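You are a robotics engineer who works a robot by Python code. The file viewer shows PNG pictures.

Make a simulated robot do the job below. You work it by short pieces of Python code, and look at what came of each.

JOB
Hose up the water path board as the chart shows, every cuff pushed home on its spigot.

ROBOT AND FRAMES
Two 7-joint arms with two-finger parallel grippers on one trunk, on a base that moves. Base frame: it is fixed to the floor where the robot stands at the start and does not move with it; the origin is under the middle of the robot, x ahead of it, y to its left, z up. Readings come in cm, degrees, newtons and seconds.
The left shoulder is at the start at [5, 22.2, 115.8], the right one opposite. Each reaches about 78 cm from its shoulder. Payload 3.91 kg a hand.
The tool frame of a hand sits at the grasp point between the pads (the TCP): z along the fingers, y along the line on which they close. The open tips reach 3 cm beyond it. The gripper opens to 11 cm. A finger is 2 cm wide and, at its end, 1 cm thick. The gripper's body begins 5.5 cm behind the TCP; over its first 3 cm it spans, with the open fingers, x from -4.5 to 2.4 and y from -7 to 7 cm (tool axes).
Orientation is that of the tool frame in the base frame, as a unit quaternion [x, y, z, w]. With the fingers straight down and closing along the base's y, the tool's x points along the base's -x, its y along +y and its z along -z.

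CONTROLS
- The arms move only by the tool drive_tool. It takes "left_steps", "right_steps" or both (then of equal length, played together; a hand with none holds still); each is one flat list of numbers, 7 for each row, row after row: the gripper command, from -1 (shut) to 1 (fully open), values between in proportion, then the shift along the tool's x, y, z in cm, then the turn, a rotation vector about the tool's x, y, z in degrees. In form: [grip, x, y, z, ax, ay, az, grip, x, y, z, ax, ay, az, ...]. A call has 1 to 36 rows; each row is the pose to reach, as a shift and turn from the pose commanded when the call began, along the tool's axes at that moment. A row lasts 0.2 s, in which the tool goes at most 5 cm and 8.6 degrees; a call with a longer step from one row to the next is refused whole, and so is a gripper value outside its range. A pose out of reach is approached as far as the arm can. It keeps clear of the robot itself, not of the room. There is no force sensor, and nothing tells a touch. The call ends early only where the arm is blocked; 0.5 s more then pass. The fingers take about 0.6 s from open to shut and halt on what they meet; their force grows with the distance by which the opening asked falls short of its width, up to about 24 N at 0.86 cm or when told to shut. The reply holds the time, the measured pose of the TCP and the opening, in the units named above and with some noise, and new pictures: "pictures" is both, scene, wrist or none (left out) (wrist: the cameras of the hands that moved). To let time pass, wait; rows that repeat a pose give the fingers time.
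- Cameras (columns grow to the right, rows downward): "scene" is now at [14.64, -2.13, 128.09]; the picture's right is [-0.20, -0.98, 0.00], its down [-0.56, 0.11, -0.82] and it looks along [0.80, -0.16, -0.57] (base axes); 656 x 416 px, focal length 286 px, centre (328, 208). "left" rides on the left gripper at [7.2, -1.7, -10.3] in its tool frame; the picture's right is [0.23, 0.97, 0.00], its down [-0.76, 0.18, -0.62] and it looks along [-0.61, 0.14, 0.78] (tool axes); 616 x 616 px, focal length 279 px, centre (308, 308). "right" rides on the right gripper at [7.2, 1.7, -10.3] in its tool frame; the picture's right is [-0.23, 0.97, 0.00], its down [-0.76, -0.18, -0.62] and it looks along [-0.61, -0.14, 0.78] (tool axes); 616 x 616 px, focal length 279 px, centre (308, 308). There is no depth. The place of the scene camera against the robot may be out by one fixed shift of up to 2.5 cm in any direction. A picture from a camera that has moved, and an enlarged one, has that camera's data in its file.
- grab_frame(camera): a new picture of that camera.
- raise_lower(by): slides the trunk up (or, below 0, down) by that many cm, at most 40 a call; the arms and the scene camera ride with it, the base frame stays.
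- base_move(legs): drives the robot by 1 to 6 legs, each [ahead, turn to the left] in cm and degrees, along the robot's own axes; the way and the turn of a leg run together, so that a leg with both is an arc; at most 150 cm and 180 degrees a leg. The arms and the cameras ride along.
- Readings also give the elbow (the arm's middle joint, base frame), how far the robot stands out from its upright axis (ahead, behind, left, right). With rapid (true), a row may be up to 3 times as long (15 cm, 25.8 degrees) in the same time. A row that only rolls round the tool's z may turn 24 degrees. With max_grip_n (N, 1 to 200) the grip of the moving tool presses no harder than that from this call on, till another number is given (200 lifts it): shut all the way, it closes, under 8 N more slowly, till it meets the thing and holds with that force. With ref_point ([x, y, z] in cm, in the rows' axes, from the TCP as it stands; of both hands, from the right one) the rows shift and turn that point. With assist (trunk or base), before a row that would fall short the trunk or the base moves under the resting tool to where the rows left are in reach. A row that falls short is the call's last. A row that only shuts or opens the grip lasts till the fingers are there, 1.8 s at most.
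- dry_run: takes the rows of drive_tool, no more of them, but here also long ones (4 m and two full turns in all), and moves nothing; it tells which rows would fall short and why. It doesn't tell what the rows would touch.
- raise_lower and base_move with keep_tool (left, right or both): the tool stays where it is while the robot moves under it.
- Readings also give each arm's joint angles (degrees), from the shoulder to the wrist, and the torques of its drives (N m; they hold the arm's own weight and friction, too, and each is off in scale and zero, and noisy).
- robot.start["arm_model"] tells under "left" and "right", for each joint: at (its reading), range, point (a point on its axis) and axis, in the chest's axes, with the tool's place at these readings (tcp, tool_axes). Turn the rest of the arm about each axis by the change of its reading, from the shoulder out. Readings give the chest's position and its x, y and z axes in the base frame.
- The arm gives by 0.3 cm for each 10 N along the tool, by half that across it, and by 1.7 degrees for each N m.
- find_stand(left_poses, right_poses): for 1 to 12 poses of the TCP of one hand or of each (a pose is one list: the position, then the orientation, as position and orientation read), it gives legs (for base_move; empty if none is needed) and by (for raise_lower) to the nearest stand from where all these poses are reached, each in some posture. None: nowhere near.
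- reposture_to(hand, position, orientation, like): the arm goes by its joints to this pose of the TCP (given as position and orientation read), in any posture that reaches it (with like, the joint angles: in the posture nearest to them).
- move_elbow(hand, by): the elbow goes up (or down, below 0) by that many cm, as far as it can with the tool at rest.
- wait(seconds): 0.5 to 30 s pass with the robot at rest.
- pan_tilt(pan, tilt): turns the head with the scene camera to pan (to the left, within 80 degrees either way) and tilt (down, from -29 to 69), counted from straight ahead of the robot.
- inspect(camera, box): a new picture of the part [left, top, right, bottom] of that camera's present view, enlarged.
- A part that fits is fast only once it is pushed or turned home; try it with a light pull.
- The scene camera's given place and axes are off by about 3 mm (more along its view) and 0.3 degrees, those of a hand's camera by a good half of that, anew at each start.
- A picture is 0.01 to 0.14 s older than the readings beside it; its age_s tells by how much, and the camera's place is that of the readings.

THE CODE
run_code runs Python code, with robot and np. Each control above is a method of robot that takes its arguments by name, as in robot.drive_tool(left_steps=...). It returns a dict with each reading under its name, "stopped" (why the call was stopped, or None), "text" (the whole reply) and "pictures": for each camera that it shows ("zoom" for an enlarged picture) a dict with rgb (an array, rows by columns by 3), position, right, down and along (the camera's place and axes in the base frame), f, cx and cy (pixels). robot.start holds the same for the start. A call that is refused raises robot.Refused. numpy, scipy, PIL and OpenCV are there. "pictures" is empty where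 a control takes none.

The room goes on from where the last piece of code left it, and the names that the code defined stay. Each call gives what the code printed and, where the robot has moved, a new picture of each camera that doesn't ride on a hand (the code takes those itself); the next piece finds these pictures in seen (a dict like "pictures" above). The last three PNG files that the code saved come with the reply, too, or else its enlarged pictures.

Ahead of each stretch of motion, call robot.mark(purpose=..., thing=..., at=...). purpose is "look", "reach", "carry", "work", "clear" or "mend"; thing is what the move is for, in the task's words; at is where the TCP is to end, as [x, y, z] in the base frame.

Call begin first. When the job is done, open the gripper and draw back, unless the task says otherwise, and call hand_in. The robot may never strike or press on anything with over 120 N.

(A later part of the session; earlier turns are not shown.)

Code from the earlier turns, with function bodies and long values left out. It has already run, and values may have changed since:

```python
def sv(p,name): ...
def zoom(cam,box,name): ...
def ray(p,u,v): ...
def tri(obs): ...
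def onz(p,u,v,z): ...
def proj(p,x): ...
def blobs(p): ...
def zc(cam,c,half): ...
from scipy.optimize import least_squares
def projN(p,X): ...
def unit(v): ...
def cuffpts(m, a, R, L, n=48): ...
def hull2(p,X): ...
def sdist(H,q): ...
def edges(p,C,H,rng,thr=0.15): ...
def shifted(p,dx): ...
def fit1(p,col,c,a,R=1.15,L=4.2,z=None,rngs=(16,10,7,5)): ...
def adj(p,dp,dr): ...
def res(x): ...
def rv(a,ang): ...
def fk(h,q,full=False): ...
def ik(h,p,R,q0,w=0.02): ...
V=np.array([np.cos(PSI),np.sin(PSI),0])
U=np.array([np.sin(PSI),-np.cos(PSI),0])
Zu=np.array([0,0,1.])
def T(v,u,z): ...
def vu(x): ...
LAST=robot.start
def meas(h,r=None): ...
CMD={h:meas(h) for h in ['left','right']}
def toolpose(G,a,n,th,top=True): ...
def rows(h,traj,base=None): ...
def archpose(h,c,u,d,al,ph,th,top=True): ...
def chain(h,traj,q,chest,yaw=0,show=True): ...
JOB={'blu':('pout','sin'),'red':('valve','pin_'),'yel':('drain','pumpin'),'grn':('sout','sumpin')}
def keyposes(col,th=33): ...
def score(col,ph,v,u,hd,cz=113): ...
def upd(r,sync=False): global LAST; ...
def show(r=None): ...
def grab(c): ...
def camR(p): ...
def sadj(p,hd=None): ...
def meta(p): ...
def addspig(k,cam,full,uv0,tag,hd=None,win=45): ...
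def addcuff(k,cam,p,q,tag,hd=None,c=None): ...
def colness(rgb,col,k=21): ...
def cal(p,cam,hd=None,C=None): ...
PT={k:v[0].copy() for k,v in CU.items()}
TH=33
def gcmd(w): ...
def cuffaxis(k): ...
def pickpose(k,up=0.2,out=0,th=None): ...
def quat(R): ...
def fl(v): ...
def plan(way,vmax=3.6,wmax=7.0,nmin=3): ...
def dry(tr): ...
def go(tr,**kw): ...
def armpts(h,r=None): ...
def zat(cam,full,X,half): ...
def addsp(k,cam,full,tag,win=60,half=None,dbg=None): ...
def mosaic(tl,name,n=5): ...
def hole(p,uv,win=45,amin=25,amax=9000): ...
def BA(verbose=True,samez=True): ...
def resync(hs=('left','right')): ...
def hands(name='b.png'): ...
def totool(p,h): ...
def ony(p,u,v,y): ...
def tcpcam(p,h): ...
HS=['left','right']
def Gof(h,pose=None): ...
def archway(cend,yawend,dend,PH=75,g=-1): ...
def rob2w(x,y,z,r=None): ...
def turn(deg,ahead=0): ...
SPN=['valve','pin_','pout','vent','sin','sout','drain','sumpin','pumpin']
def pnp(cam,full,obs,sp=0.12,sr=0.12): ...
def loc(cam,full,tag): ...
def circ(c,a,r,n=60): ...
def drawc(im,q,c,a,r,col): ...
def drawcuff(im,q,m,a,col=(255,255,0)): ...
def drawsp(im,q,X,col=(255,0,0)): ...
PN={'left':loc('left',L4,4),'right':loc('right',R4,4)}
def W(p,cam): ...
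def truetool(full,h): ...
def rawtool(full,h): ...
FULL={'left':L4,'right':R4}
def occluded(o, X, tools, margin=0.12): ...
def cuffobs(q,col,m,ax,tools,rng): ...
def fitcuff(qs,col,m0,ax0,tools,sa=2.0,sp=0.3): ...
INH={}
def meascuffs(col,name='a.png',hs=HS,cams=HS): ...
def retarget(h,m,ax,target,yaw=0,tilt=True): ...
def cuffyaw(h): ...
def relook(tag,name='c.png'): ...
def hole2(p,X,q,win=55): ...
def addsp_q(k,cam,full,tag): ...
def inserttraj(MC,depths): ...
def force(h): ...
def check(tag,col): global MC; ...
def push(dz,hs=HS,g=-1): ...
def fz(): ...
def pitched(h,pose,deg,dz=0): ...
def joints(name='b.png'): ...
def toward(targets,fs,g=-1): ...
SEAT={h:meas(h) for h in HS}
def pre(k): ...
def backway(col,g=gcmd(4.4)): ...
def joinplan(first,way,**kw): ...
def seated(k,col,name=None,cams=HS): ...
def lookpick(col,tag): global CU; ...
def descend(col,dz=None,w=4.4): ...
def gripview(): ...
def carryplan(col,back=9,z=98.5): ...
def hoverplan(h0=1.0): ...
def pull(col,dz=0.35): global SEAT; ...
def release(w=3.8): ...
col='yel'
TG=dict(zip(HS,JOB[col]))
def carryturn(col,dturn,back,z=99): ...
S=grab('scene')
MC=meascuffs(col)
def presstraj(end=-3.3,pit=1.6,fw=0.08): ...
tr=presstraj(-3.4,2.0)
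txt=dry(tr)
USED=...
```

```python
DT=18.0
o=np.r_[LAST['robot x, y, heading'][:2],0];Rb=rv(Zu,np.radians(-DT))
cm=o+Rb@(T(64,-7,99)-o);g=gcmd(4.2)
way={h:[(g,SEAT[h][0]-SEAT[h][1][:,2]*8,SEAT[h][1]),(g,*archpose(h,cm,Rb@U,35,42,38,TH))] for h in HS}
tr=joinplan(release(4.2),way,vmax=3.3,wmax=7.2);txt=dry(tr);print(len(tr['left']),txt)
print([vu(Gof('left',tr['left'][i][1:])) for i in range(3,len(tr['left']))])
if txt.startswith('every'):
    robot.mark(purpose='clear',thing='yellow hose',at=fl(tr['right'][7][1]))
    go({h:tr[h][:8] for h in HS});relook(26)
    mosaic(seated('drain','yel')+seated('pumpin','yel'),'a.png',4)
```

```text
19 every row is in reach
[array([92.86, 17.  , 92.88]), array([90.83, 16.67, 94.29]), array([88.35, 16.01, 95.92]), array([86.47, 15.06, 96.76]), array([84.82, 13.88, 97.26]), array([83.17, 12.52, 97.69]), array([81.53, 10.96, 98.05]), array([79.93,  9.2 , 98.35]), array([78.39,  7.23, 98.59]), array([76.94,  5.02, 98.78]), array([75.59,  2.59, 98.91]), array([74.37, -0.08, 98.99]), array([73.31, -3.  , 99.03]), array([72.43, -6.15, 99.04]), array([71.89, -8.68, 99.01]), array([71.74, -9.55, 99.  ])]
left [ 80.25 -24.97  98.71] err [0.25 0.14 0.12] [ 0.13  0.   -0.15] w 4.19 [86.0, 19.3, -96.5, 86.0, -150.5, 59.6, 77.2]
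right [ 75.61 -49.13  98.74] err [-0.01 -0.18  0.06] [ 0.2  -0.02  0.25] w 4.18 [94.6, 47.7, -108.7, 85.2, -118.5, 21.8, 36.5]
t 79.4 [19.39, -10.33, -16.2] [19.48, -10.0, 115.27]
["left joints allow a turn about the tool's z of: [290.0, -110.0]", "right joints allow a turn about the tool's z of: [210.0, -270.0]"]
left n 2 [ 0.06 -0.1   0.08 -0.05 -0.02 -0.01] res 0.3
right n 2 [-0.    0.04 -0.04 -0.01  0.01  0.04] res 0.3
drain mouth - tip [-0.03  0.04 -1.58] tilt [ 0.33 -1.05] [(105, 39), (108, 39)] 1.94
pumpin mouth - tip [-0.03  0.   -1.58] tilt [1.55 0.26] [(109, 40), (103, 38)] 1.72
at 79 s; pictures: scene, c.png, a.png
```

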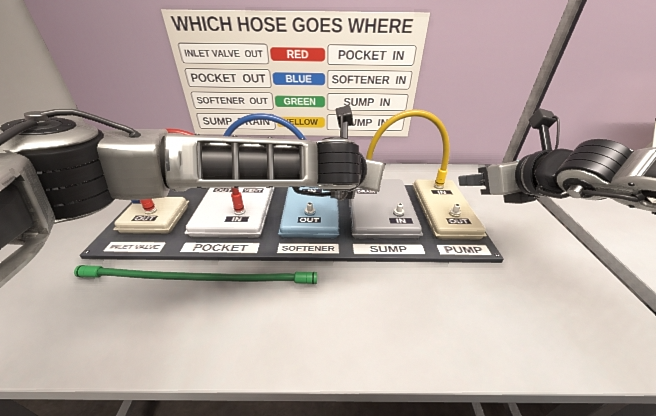

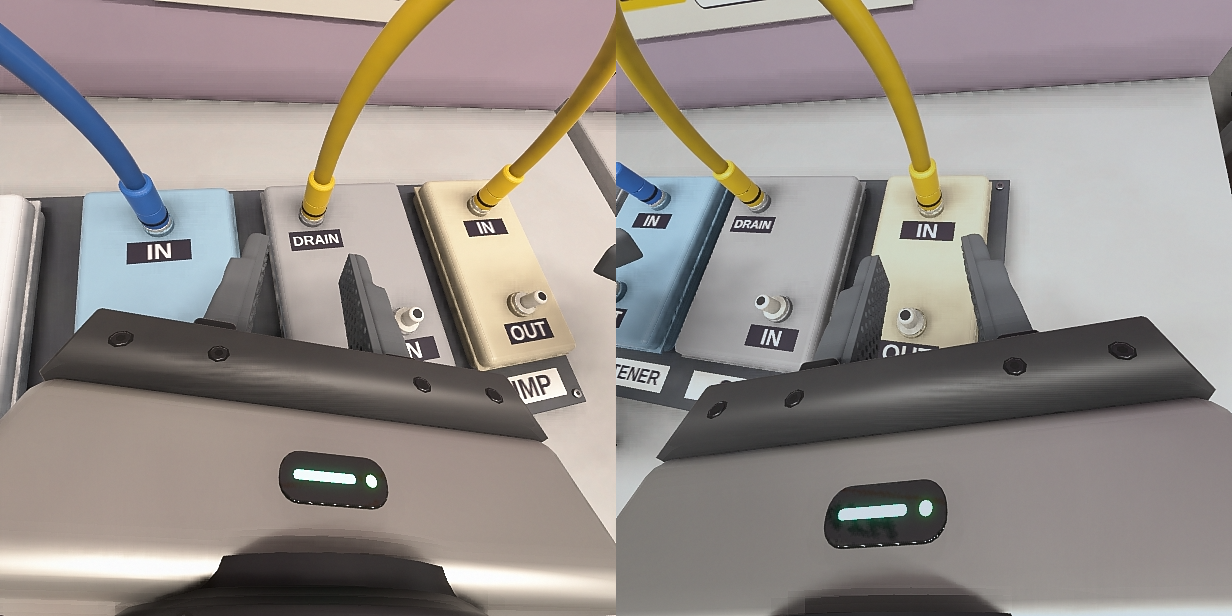

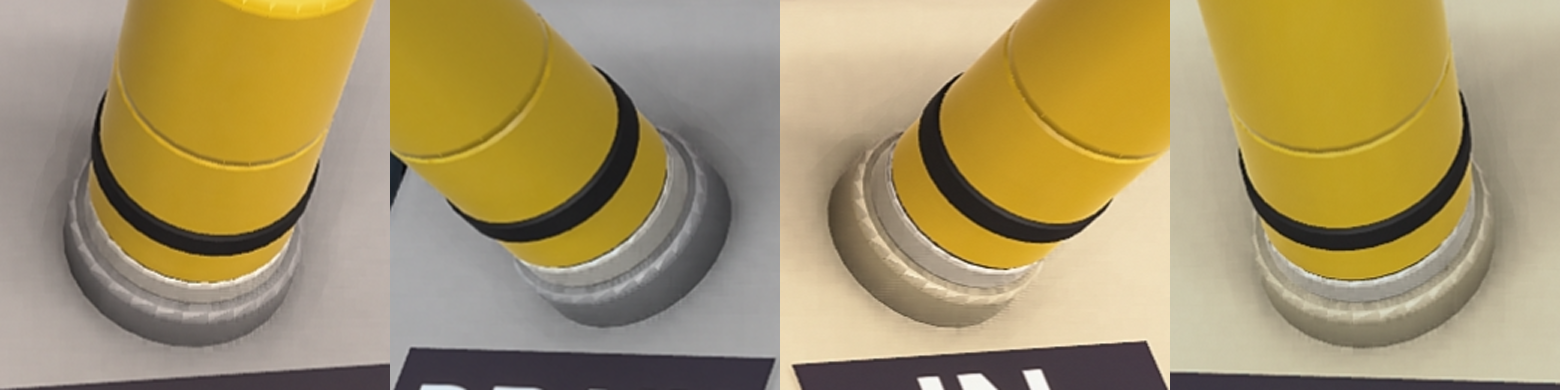

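```python
robot.mark(purpose='reach',thing='green hose cuffs',at=fl(pre('grnR')[0]))
go({h:tr[h][8:] for h in HS});turn(DT)
S=grab('scene')
for k in ['grnL','grnR']:
    p=zat('scene',S,PT[k],35);x,E,f=fit1(cal(p,'scene'),'grn',PT[k],cuffaxis(k),1.02,3.98);print(k,x,PT[k],len(E))
tr=plan({h:[(gcmd(4.0),*pre('grn'+h[0].upper()))] for h in HS},vmax=3.3,wmax=7.2);txt=dry(tr);print(len(tr['left']),txt)
if txt.startswith('every'):
    go(tr);LP=lookpick('grn',27)
```

```text
left [ 71.23  -0.27 101.32] err [-0.03 -0.02  0.18] [ 0.17 -0.09  0.08] w 4.19 [111.1, 64.2, -110.2, 120.2, -104.8, 61.7, -15.7]
right [ 55.47 -31.73 101.23] err [-0.19  0.07  0.09] [ 0.17 -0.32 -0.14] w 4.18 [116.2, 33.9, -111.8, 129.5, -109.0, 77.1, 42.2]
t 82.2 [19.39, -10.33, -16.2] [19.48, -9.98, 115.32]
["left joints allow a turn about the tool's z of: [160.0, -190.0]", "right joints allow a turn about the tool's z of: [150.0, -220.0]"]
left [ 65.57  15.34 101.23] err [0. 0. 0.] [0. 0. 0.] w 4.19 [111.1, 64.2, -110.1, 120.2, -104.9, 61.7, -15.6]
right [ 60.45 -19.52 101.14] err [0. 0. 0.] [0. 0. 0.] w 4.18 [116.2, 34.1, -111.9, 129.5, -109.1, 77.0, 42.1]
t 83.9 [19.62, -10.1, 2.2] [19.48, -9.97, 115.32]
grnL [73.33 24.65 -1.75  1.02  4.02] [73.23 25.   85.98] 106
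grnR [ 66.67 -14.24   1.4    1.02   3.97] [ 66.61 -13.86  85.98] 106
10 every row is in reach
left [73.17 24.83 94.11] err [0.   0.18 0.04] [ 0.08  0.21 -0.1 ] w 4.05 [103.6, 34.0, -123.6, 77.8, -102.0, 84.2, -57.8]
right [ 66.41 -13.45  94.19] err [-0.26  0.06  0.12] [ 0.23  0.47 -0.17] w 4.05 [98.5, -4.3, -115.7, 62.4, -78.3, 102.9, -16.6]
t 86.3 [19.62, -10.11, 2.2] [19.41, -10.14, 115.28]
["left joints allow a turn about the tool's z of: [110.0, -230.0]", "right joints allow a turn about the tool's z of: [190.0, -150.0]"]
grnL fit [73.22 25.05] known [73.23 25.   85.98] d(v,u) [-0.02 -0.05] yaw -100.0 -100.1 [1.02 3.99] 97 camTCP-CMD [-0.05  0.11 -0.02] meas-CMD [0.   0.18 0.04]
grnR fit [ 66.62 -14.  ] known [ 66.61 -13.86  85.98] d(v,u) [0.03 0.13] yaw 80.7 80.4 [1.04 4.01] 94 camTCP-CMD [0.03 0.09 0.18] meas-CMD [-0.26  0.06  0.12]
at 86 s; pictures: scene, c.png
```

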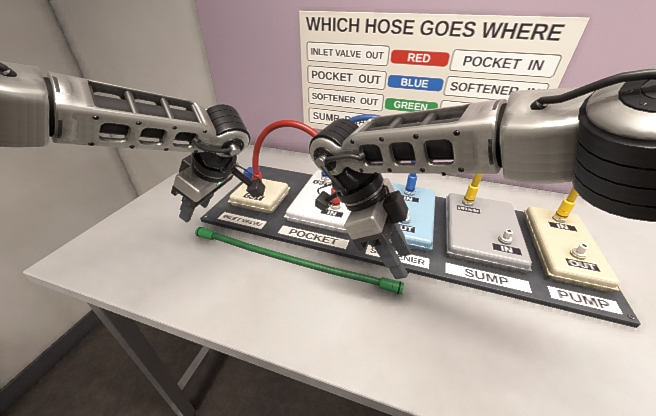

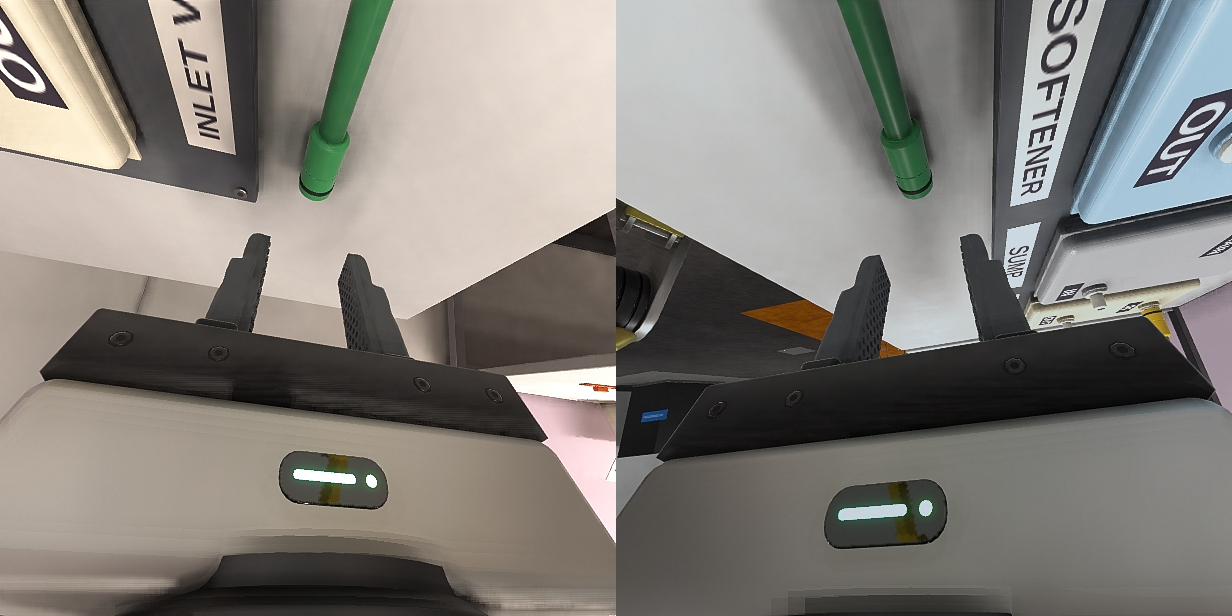

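```python
col='grn';TG=dict(zip(HS,JOB[col]));INH.clear()
print('edge',vu(onz(cal(FULL['left'],'left'),256,200,86.0)),vu(PT['grnL']))
tr=descend(col,{'left':0.05,'right':0.15},w=3.6);txt=dry(tr);print(len(tr['left']),txt)
if txt.startswith('every'):
    robot.mark(purpose='reach',thing='green hose cuffs',at=fl(tr['right'][-1][1]));go(tr);gripview()
    tr,txt=carryplan(col,back=10);print(len(tr['left']),txt)
    print([vu(Gof('left',t[1:])) for t in tr['left']])
```

```text
edge [ 72.65 -39.61  86.  ] [ 68.85 -35.31  85.98]
9 every row is in reach
left [72.8  22.93 88.1 ] err [-0.11 -0.24 -0.15] [ 0.18  0.15 -0.24] w 1.99 [96.5, 30.4, -124.4, 75.6, -104.6, 80.2, -52.5]
right [ 66.8  -12.    88.13] err [-0.11  0.02 -0.12] [ 0.27 -0.04 -0.14] w 2.0 [90.5, -9.2, -118.9, 54.3, -81.9, 98.4, -17.6]
t 88.9 [19.62, -10.11, 2.2] [19.42, -10.15, 115.28]
["left joints allow a turn about the tool's z of: [120.0, -230.0]", "right joints allow a turn about the tool's z of: [190.0, -150.0]"]
left [  90.   38. -106.   75. -106.   85.  -62.] 0.0 elb [ 48.  30. 115.] wr [ 72.  16. 108.]
left [ 91.  46. -98.  82. -99.  80. -60.] 0.0 elb [ 45.  33. 115.] wr [ 70.  19. 112.]
left [ 85.  53. -85.  98. -99.  67. -37.] 0.0 elb [ 42.  36. 114.] wr [ 65.  18. 115.]
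left [  79.   45.  -82.  114. -128.   57.   20.] 0.0 elb [ 45.  33. 111.] wr [ 59.   7. 113.]
left [  90.   18. -100.  109. -151.   64.   84.] 0.0 elb [ 52.  21. 115.] wr [ 55.  -7. 110.]
left [  84.   11.  -98.   81. -148.   48.   72.] 0.0 elb [ 53.  17. 112.] wr [ 65.  -9. 107.]
left [  78.   10.  -98.   78. -155.   46.   74.] 0.0 elb [ 52.  16. 109.] wr [ 65.  -9. 102.]
right [  93.    0. -111.   66.  -84.   94.  -14.] 0.0 elb [ 55. -29. 116.] wr [ 68.  -5. 108.]
right [  98.   16. -107.   89.  -90.   83.   -2.] 0.0 elb [ 54. -38. 119.] wr [ 65. -12. 112.]
right [  96.   40.  -98.  115. -112.   75.   19.] 0.0 elb [ 50. -49. 117.] wr [ 58. -21. 115.]
right [  77.   62.  -82.  132. -138.   70.   42.] 0.0 elb [ 42. -57. 112.] wr [ 53. -30. 113.]
right [  37.   69.  -43.  135. -153.   65.   60.] 0.0 elb [ 35. -59. 107.] wr [ 51. -35. 110.]
right [  49.   59.  -55.  110. -151.   53.   52.] 0.0 elb [ 39. -56. 105.] wr [ 61. -37. 107.]
right [  31.   51.  -38.  107. -157.   52.   43.] 0.0 elb [ 38. -54.  99.] wr [ 61. -37. 102.]
20 every row is in reach
[array([ 68.84, -34.87,  86.42]), array([ 68.83, -34.83,  87.22]), array([ 68.86, -34.44,  88.35]), array([ 68.97, -33.32,  89.57]), array([ 69.12, -31.89,  90.74]), array([ 69.3 , -30.35,  91.85]), array([ 69.49, -28.49,  92.95]), array([ 69.7 , -26.41,  93.98]), array([ 69.93, -24.23,  94.85]), array([ 70.16, -21.97,  95.56]), array([ 70.42, -19.52,  96.26]), array([ 70.69, -16.92,  96.89]), array([ 70.97, -14.2 ,  97.41]), array([ 71.25, -11.41,  97.79]), array([71.53, -8.57, 97.99]), array([71.83, -5.59, 98.16]), array([72.13, -2.47, 98.3 ]), array([72.46,  0.76, 98.41]), array([72.71,  3.25, 98.48]), array([72.8 ,  4.09, 98.5 ])]
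at 89 s; pictures: scene, a.png
```

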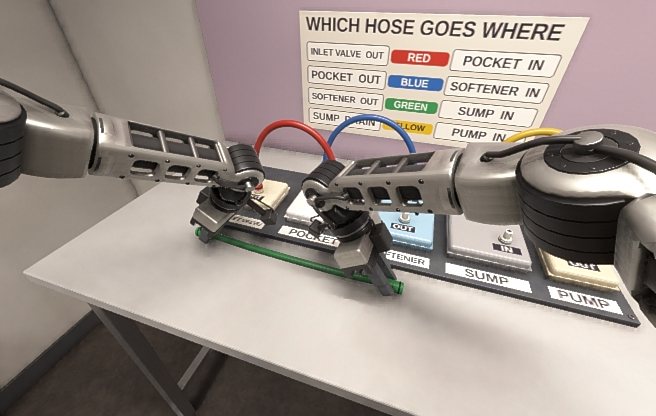

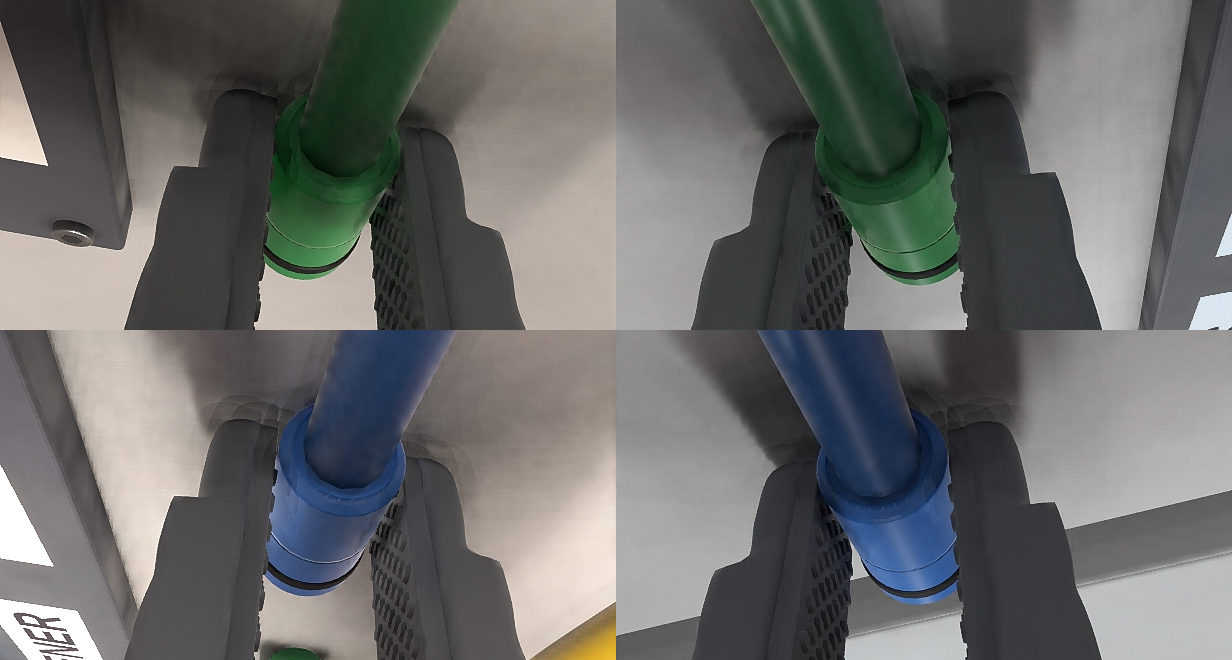

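```python
robot.mark(purpose='carry',thing='green hose',at=fl(tr['right'][-1][1]));go(tr)
relook(28);MC=meascuffs(col)
tr=hoverplan();txt=dry(tr);print(len(tr['left']),txt)
print(LAST['left_elbow'],LAST['right_elbow'])
```

```text
left [ 69.36 -13.89  99.72] err [-0.16 -0.16 -0.14] [-0.11 -0.09  0.  ] w 1.99 [81.2, 19.0, -91.4, 108.8, -154.0, 68.0, 76.8]
right [ 66.78 -33.72  99.76] err [ 0.16 -0.1  -0.1 ] [ 0.29  0.03 -0.02] w 2.0 [95.5, 74.1, -109.3, 134.5, -156.4, 55.6, 80.8]
t 93.3 [19.62, -10.1, 2.2] [19.49, -10.03, 115.64]
["left joints allow a turn about the tool's z of: [320.0, -120.0]", "right joints allow a turn about the tool's z of: [100.0, -270.0]"]
left n 4 [ 0.03 -0.05  0.01 -0.04  0.   -0.02] res 0.1
right n 4 [ 0.02 -0.07  0.05  0.02 -0.04 -0.01] res 0.1
left mouth [ 71.33 -14.79  95.61] moved [-0.06  0.03 -0.35] tilt deg [3.06 3.38] intool (array([-2.43,  0.  ,  4.14]), array([ 0.85, -0.07, -0.52])) [(20, 20), (53, 40)] res 0.91
right mouth [ 68.64 -33.38  95.94] moved [-0.34 -0.01  0.08] tilt deg [ 1.62 -0.93] intool (array([-2.21, -0.03,  3.69]), array([ 0.85,  0.01, -0.52])) [(38, 36), (21, 21)] res 0.98
7 every row is in reach
[51.85, 21.26, 111.57] [36.16, -59.83, 115.73]
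at 93 s; pictures: scene, c.png, a.png
```

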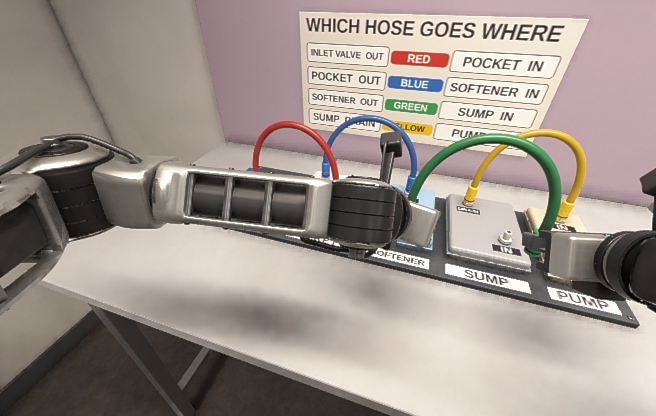

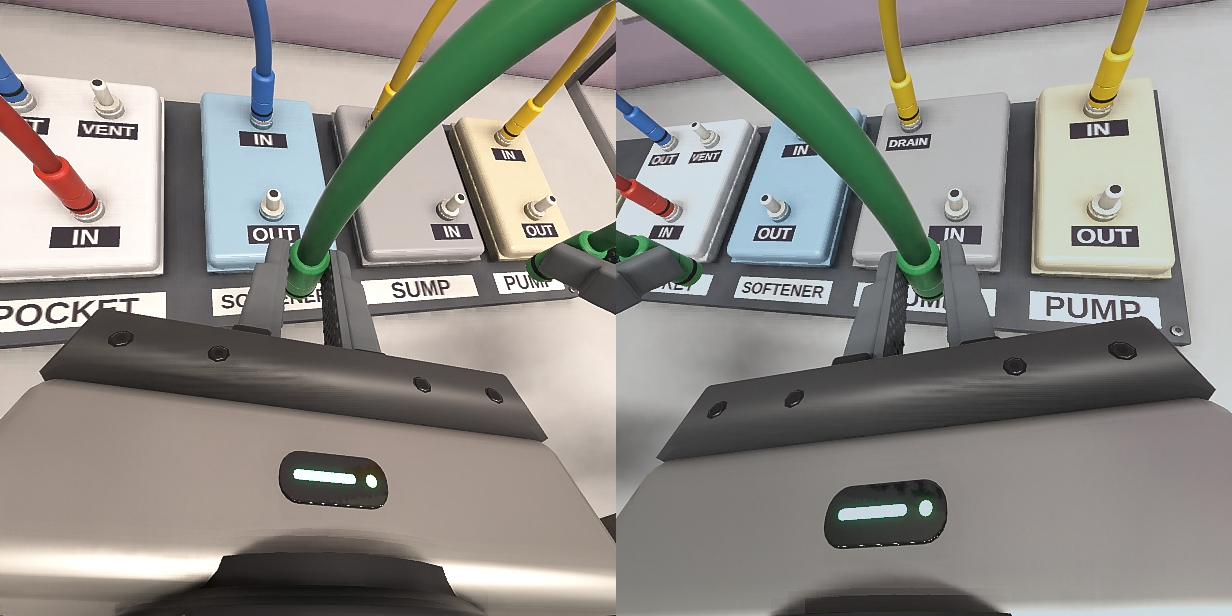

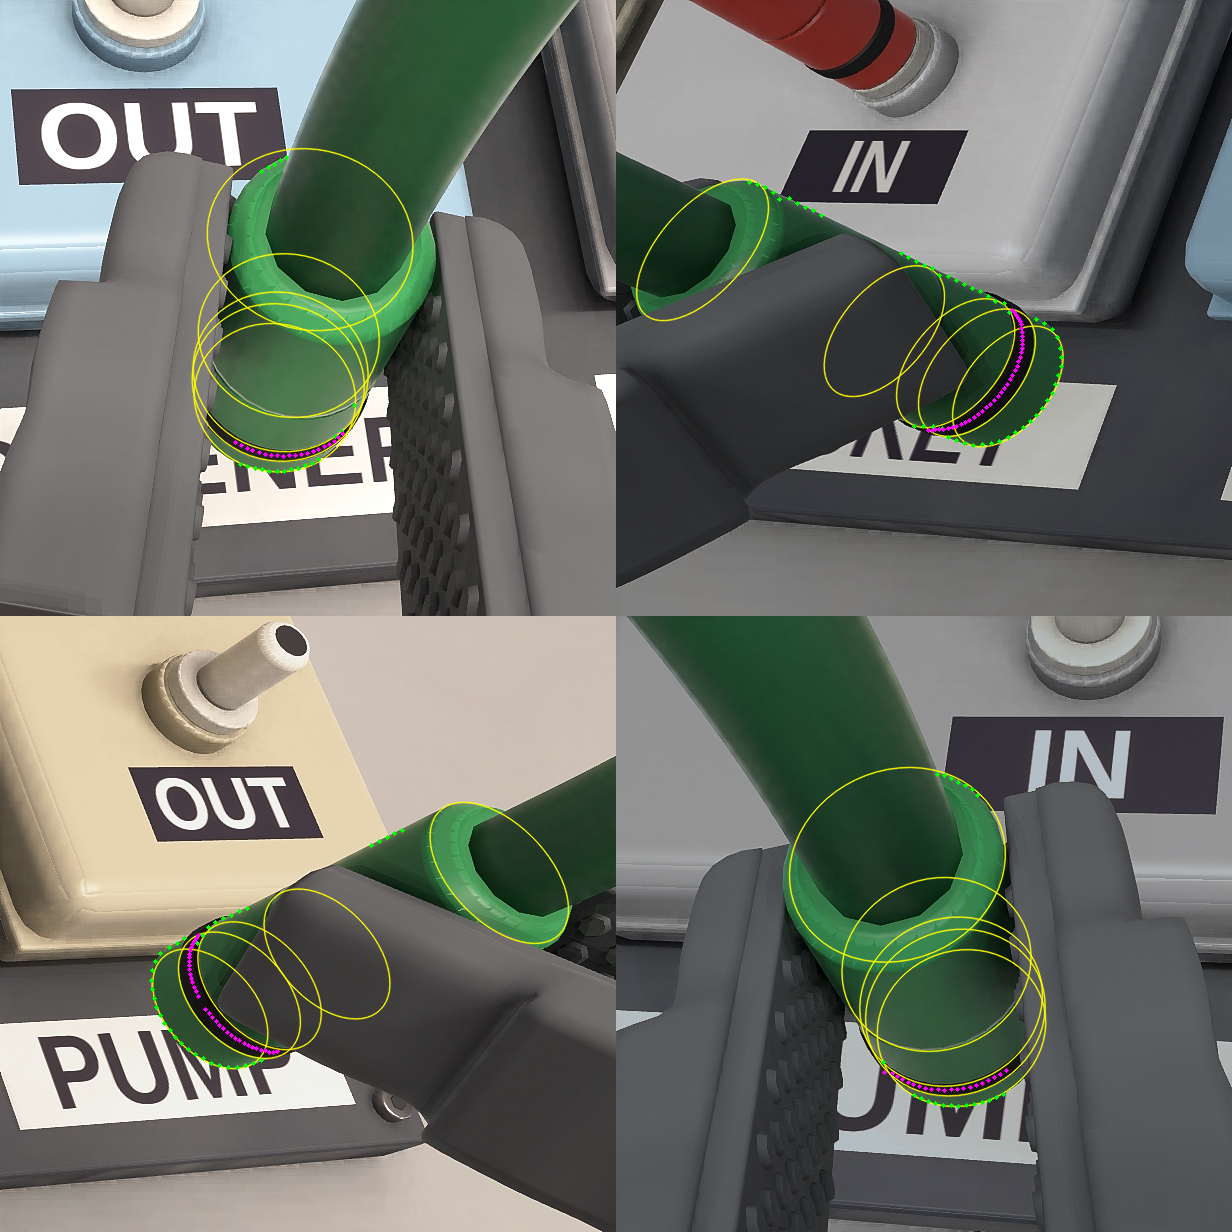

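```python
YD=[None]
def fitcuff(qs,col,m0,ax0,tools,sa=2.0,sp=0.3):
    e1=unit(np.cross(ax0,[1,0,0]));e2=np.cross(ax0,e1)
    yd=None
    if tools: yd=min(tools,key=lambda t:np.linalg.norm(t[0]-m0))[1][:,1]
    def mdl(x):
        ax=unit(ax0+np.radians(x[3])*e1+np.radians(x[4])*e2);return m0+ax0*2.5+x[:3]-ax*2.5,ax
    x=np.zeros(5)
    for rng in (28,20,18):
        m,ax=mdl(x);O=[cuffobs(q,col,m,ax,tools,rng) for q in qs]
        def f(x):
            m,ax=mdl(x);r=[]
            for q,(E,RP) in zip(qs,O):
                if len(E): r+=list(sdist(hull2(q,cuffpts(m,ax,1.01,4.0)),E)/2)
                if len(RP): r+=list(sdist(hull2(q,circ(m+ax*0.6,ax,1.03,61)[:-1]),RP)/2)
            return np.r_[r,x[:3]/sp,x[3:]/sa,[] if yd is None else [np.degrees(ax@yd)/0.6]*25]
        s=least_squares(f,x,loss='cauchy',f_scale=0.8);x=s.x
    return (*mdl(x),O,np.median(np.abs(s.fun))*2)
INH['left']=(np.array([-2.35,-0.04,4.0]),unit([.85,0,-.525]))
MC=meascuffs(col,'x.png')
tr=hoverplan();txt=dry(tr);print(len(tr['left']),txt)
if txt.startswith('every') and max(abs(INH[h][1][1]) for h in HS)<0.02:
    robot.mark(purpose='carry',thing='green hose',at=fl(tr['right'][-1][1]))
    go(tr);check(29,col)
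```

```text
left mouth [ 71.34 -14.73  95.66] moved [ 0.06 -0.   -0.1 ] tilt deg [ 1.58 -0.53] intool (array([-2.4 , -0.06,  4.1 ]), array([ 0.85, -0.  , -0.52])) [(20, 19), (51, 40)] res 0.95
right mouth [ 68.64 -33.4   95.94] moved [-0.01 -0.02  0.  ] tilt deg [ 1.89 -0.16] intool (array([-2.22, -0.01,  3.68]), array([ 0.86,  0.  , -0.52])) [(38, 36), (25, 20)] res 0.58
7 every row is in reach
left [ 79.47 -15.    96.89] err [ 0.08 -0.03  0.01] [ 0.28  0.05 -0.04] w 1.99 [79.6, 11.7, -92.2, 82.5, -152.7, 50.5, 68.6]
right [ 76.25 -35.01  96.63] err [-0.22  0.02  0.04] [ 0.19 -0.05  0.18] w 2.0 [91.1, 62.7, -109.3, 111.2, -158.8, 42.6, 81.4]
t 95.2 [19.62, -10.11, 2.2] [19.54, -9.95, 115.38]
["left joints allow a turn about the tool's z of: [300.0, -130.0]", "right joints allow a turn about the tool's z of: [170.0, -270.0]"]
left n 2 [-0.09  0.03  0.06 -0.03  0.03  0.03] res 0.1
right n 3 [-0.02  0.04  0.12  0.02  0.    0.02] res 0.2
left mouth [ 81.39 -15.87  92.85] moved [ 0.   -0.   -0.02] tilt deg [ 0.03 -0.28] intool (array([-2.41, -0.06,  4.11]), array([ 0.85, -0.  , -0.52])) [(20, 19), (54, 39)] res 0.48
right mouth [ 78.46 -34.81  92.82] moved [-0.01  0.    0.01] tilt deg [0.08 0.09] intool (array([-2.21, -0.02,  3.67]), array([ 0.86,  0.  , -0.51])) [(40, 36), (24, 20)] res 0.53
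left mouth - tip [0.07 0.13 1.12]
right mouth - tip [-0.16  0.01  1.08]
at 95 s; pictures: scene, x.png, c.png, a.png
```

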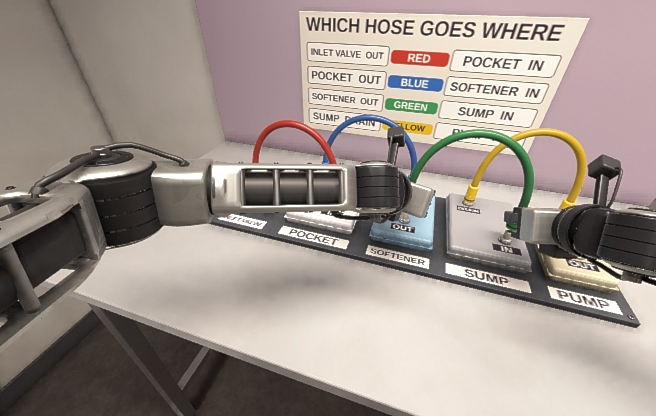

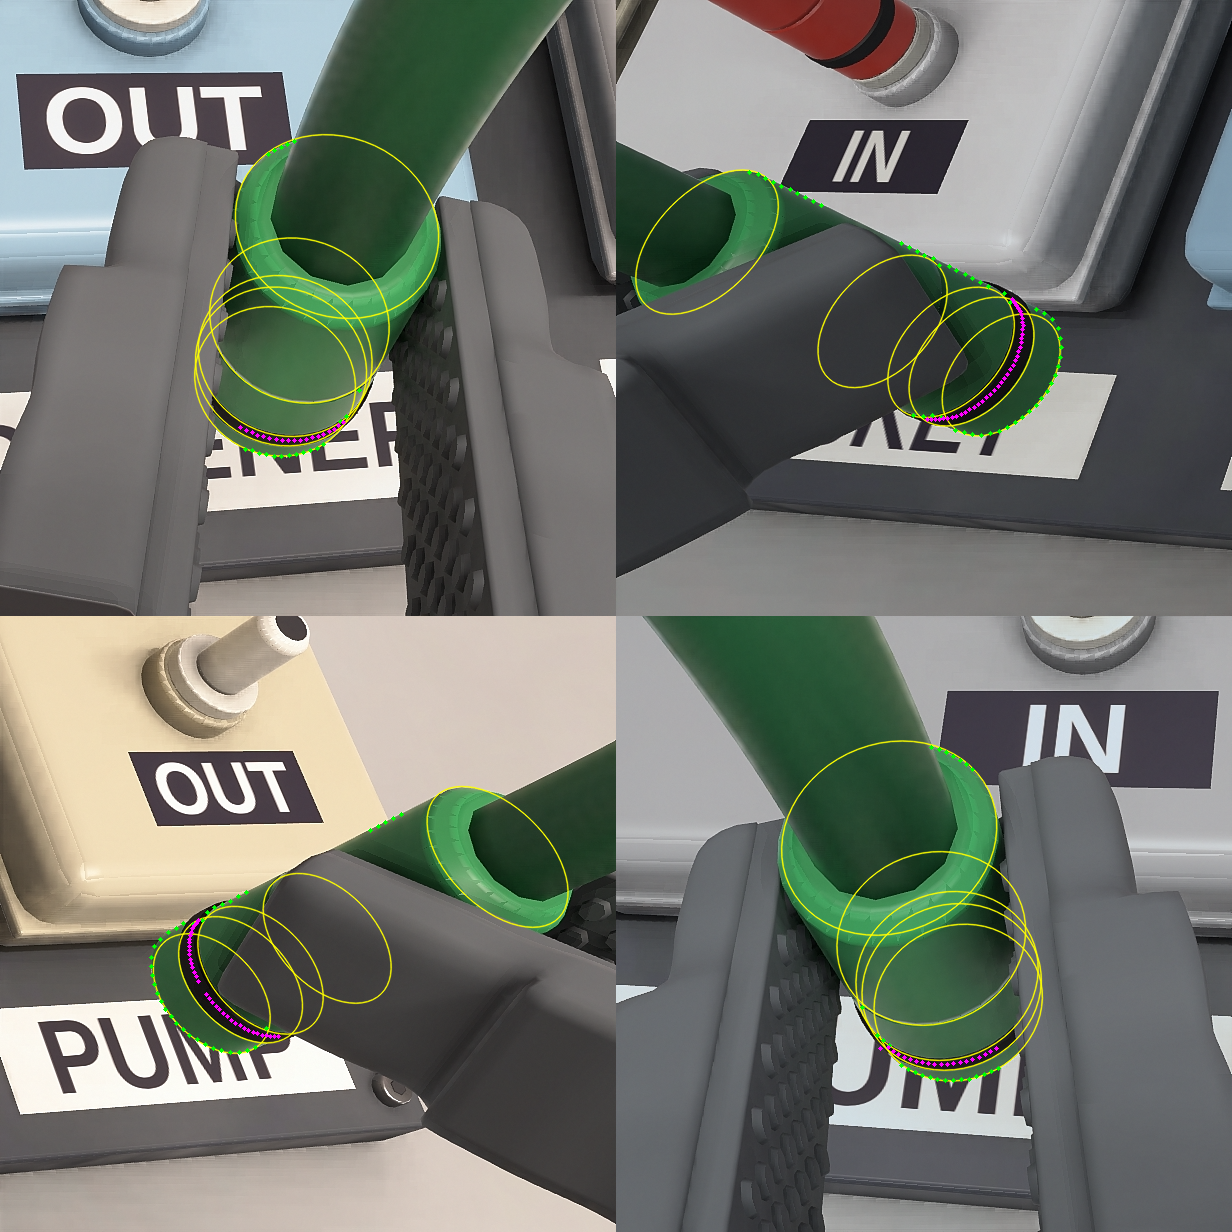

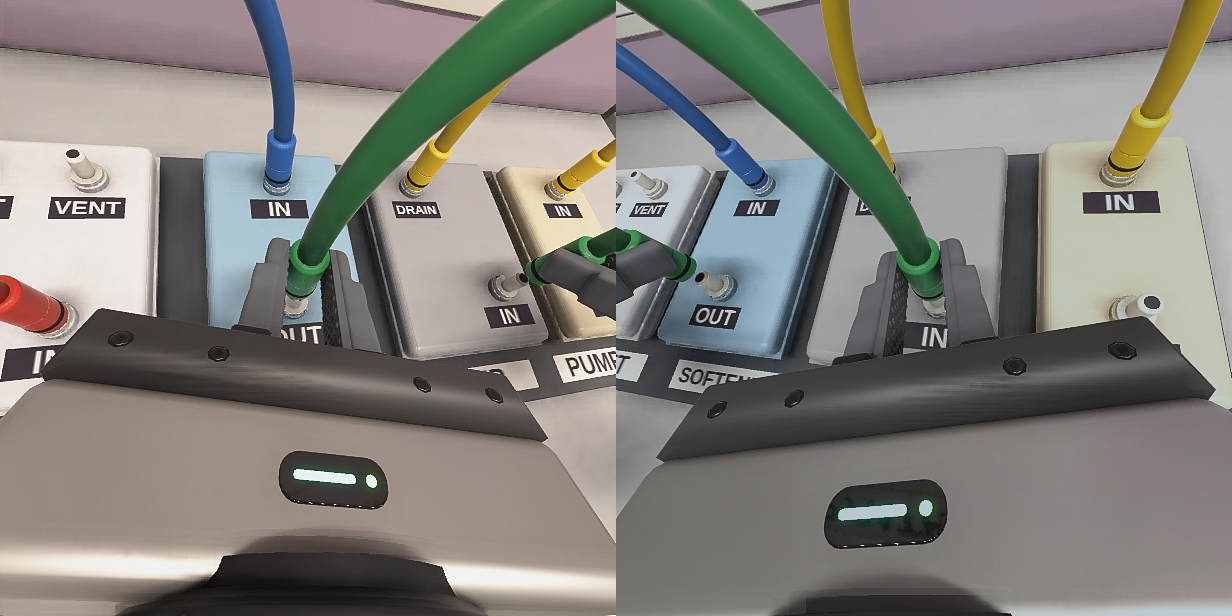

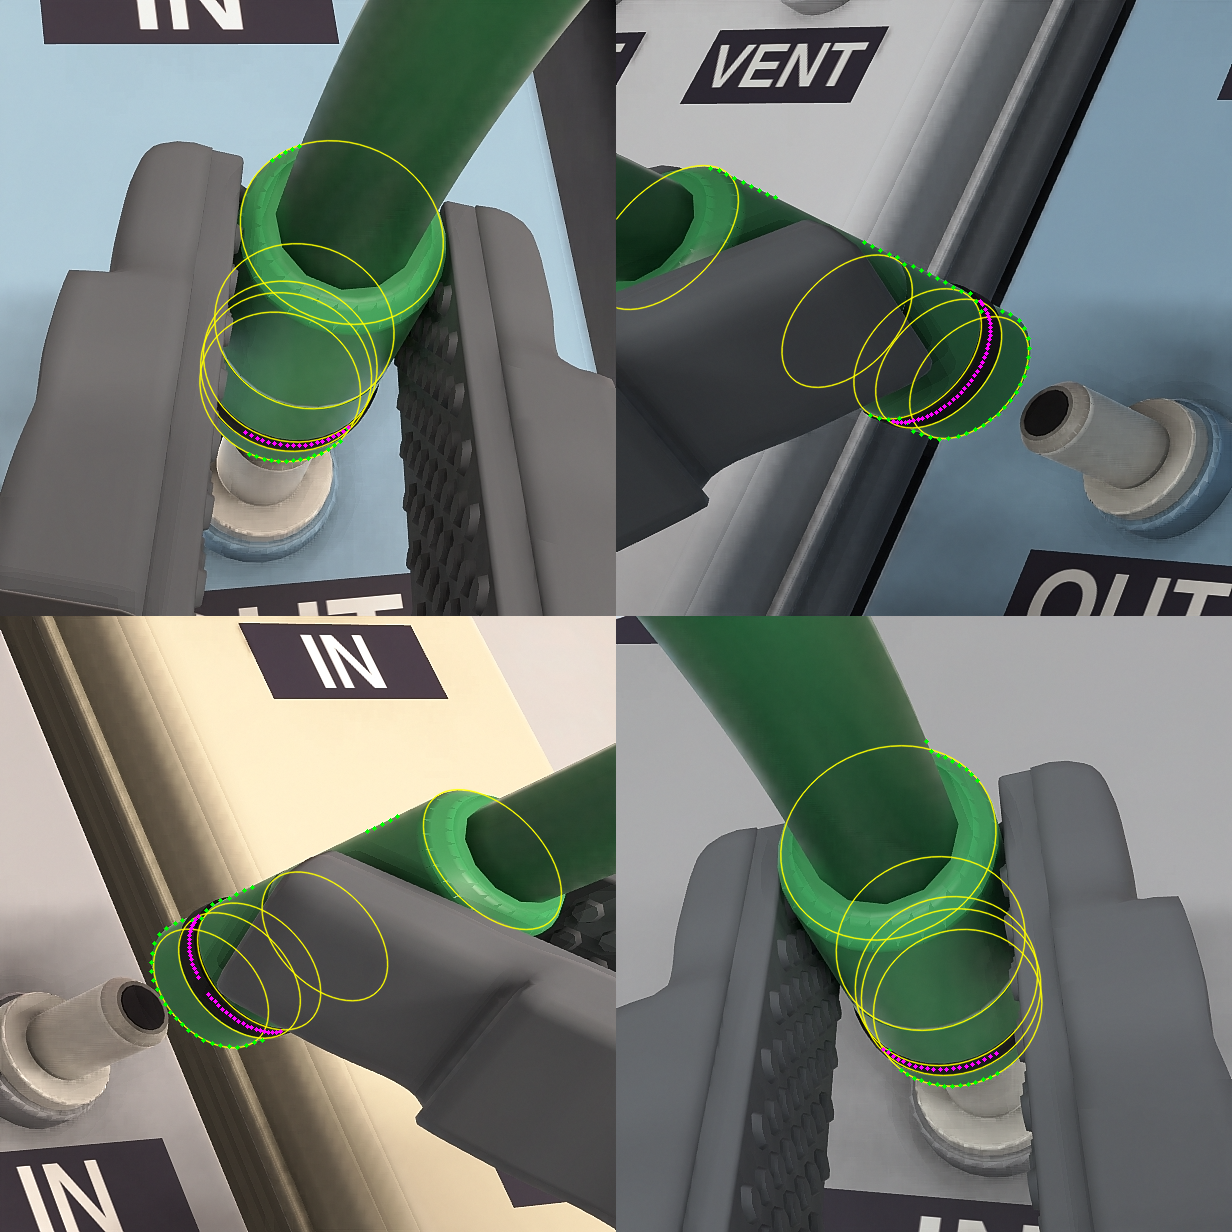

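```python
tq0={h:np.array(LAST[h+'_joint torques']) for h in HS}
tr=presstraj(-3.0,1.8);txt=dry(tr);print(txt)
if txt.startswith('every'):
    robot.mark(purpose='work',thing='green hose cuffs',at=fl(tr['right'][-1][1]+Zu*1.4))
    go(tr);print('N down',fz());USED|=set(JOB[col]);check(30,col);joints('c.png')
```

```text
every row is in reach
left [ 79.23 -15.08  94.23] err [-0.2   0.05  1.4 ] [-0.5  -1.69  0.07] w 1.99 [76.7, 10.5, -93.4, 79.6, -156.1, 48.1, 70.3]
right [ 76.54 -35.06  93.87] err [-0.22 -0.01  1.29] [ 0.3  -1.68 -0.14] w 2.0 [88.2, 60.4, -110.9, 107.7, -163.7, 40.9, 86.0]
t 97.5 [19.62, -10.11, 2.2] [19.05, -9.94, 115.17]
["left joints allow a turn about the tool's z of: [300.0, -120.0]", "right joints allow a turn about the tool's z of: [170.0, -260.0]"]
N down [18.9, 12.5]
left n 1 [ 0.03 -0.    0.04  0.   -0.02 -0.  ] res 0.0
right n 1 [-0.04 -0.07  0.03 -0.02  0.01 -0.01] res 0.0
left mouth [ 81.33 -15.97  90.2 ] moved [-0.02  0.03  0.05] tilt deg [-0.9   0.18] intool (array([-2.39, -0.08,  4.06]), array([ 0.84, -0.  , -0.54])) [(22, 18), (52, 39)] res 0.76
right mouth [ 78.52 -34.77  90.21] moved [-0.18 -0.01  0.04] tilt deg [5.61 0.95] intool (array([-2.27, -0.03,  3.49]), array([ 0.9 , -0.  , -0.43])) [(46, 33), (26, 22)] res 1.17
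left mouth - tip [ 0.01  0.03 -1.54]
right mouth - tip [-0.1   0.05 -1.53]
at 97 s; pictures: scene, a.png, c.png
```

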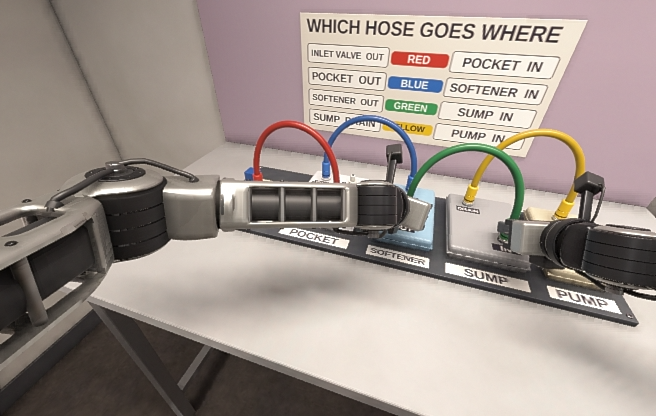

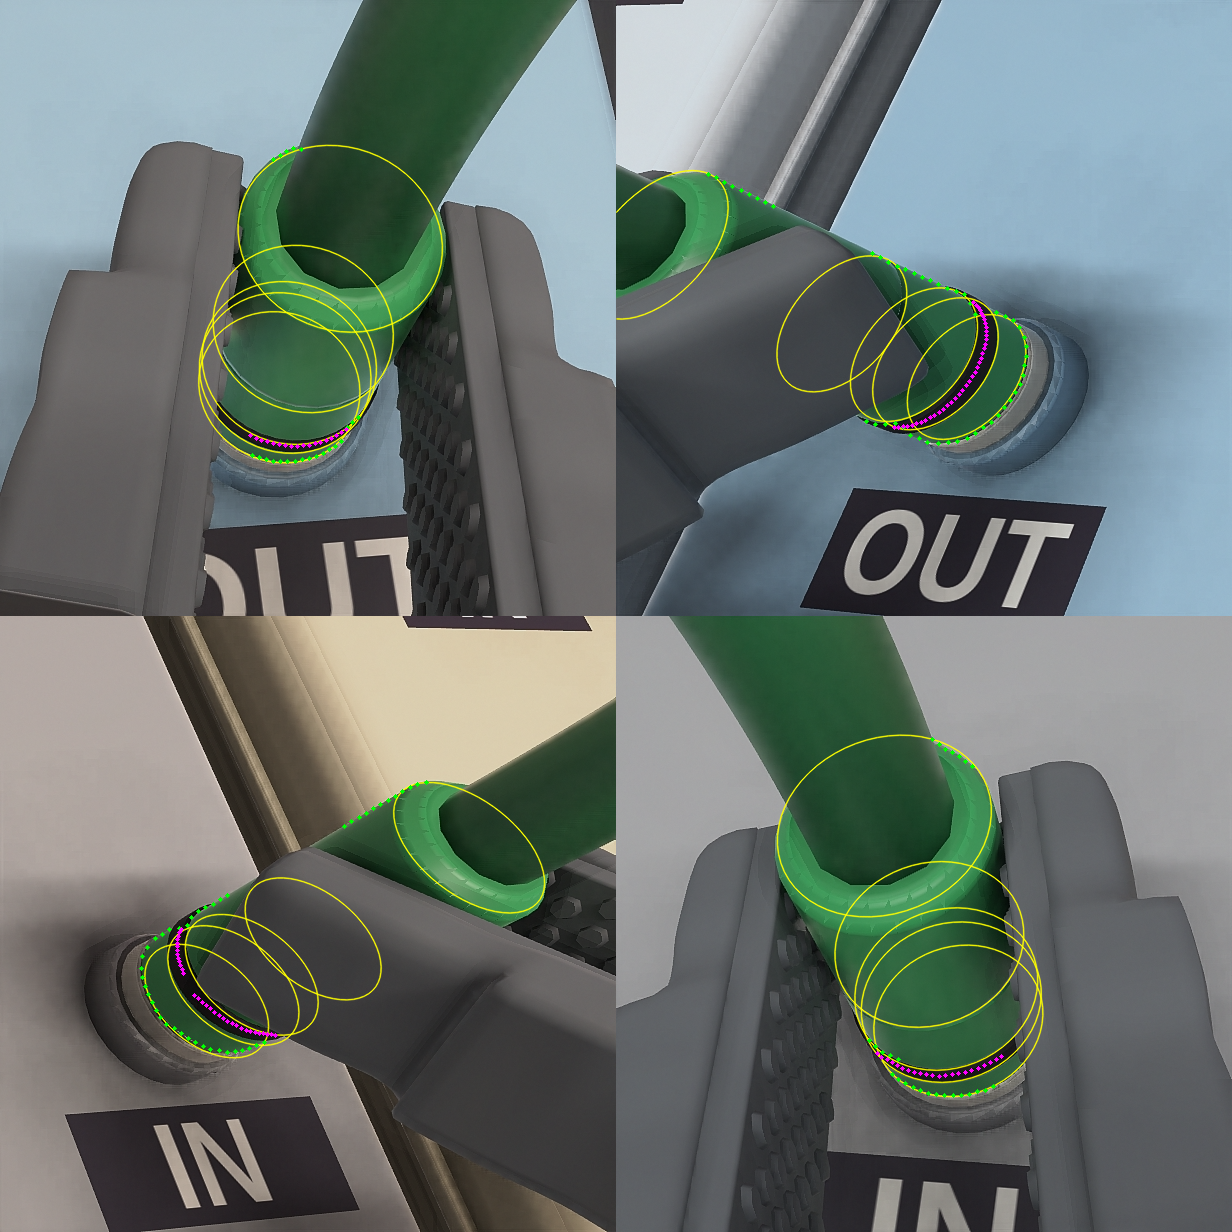

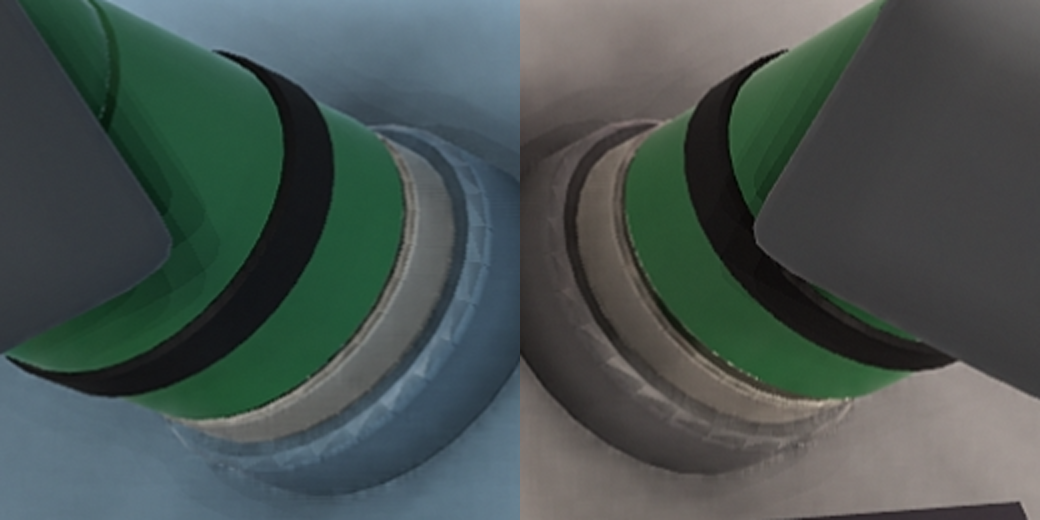

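```python
tr={'left':[(-1,CMD['left'][0]+Zu*0.2*f,CMD['left'][1]) for f in (.4,.8,1)],'right':[(-1,*pitched('right',(CMD['right'][0]-V*0.22*f,CMD['right'][1]),-0.3*f,-0.3*f)) for f in (.4,.8,1)]}
print(dry(tr));go(tr);print('N down',fz());check(31,col);joints('c.png')
```

```text
every row is in reach
left [ 79.25 -15.09  94.24] err [-0.18  0.04  1.21] [-0.58 -1.57  0.  ] w 1.99 [76.7, 10.5, -93.4, 79.4, -155.6, 48.1, 70.0]
right [ 76.49 -35.04  93.83] err [-0.04 -0.02  1.56] [-0.1  -2.18 -0.1 ] w 2.0 [85.5, 60.8, -108.0, 108.0, -165.4, 41.7, 85.6]
t 98.4 [19.62, -10.1, 2.2] [19.07, -9.92, 115.19]
["left joints allow a turn about the tool's z of: [300.0, -130.0]", "right joints allow a turn about the tool's z of: [170.0, -250.0]"]
N down [15.0, 16.8]
left n 1 [ 0.03 -0.1  -0.   -0.02 -0.01 -0.04] res 0.1
right n 1 [ 0.05  0.    0.02 -0.   -0.01  0.01] res 0.0
left mouth [ 81.27 -16.03  90.2 ] moved [ 0.01 -0.03 -0.03] tilt deg [ 0.45 -0.39] intool (array([-2.4 , -0.05,  4.1 ]), array([ 0.86, -0.  , -0.52])) [(22, 19), (55, 39)] res 0.97
right mouth [ 78.55 -34.83  90.21] moved [-0.01 -0.01  0.05] tilt deg [3.74 1.03] intool (array([-2.23, -0.02,  3.45]), array([ 0.9 ,  0.  , -0.44])) [(40, 28), (27, 21)] res 0.57
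left mouth - tip [-0.05 -0.03 -1.54]
right mouth - tip [-0.07 -0.01 -1.53]
at 98 s; pictures: scene, a.png, c.png
```

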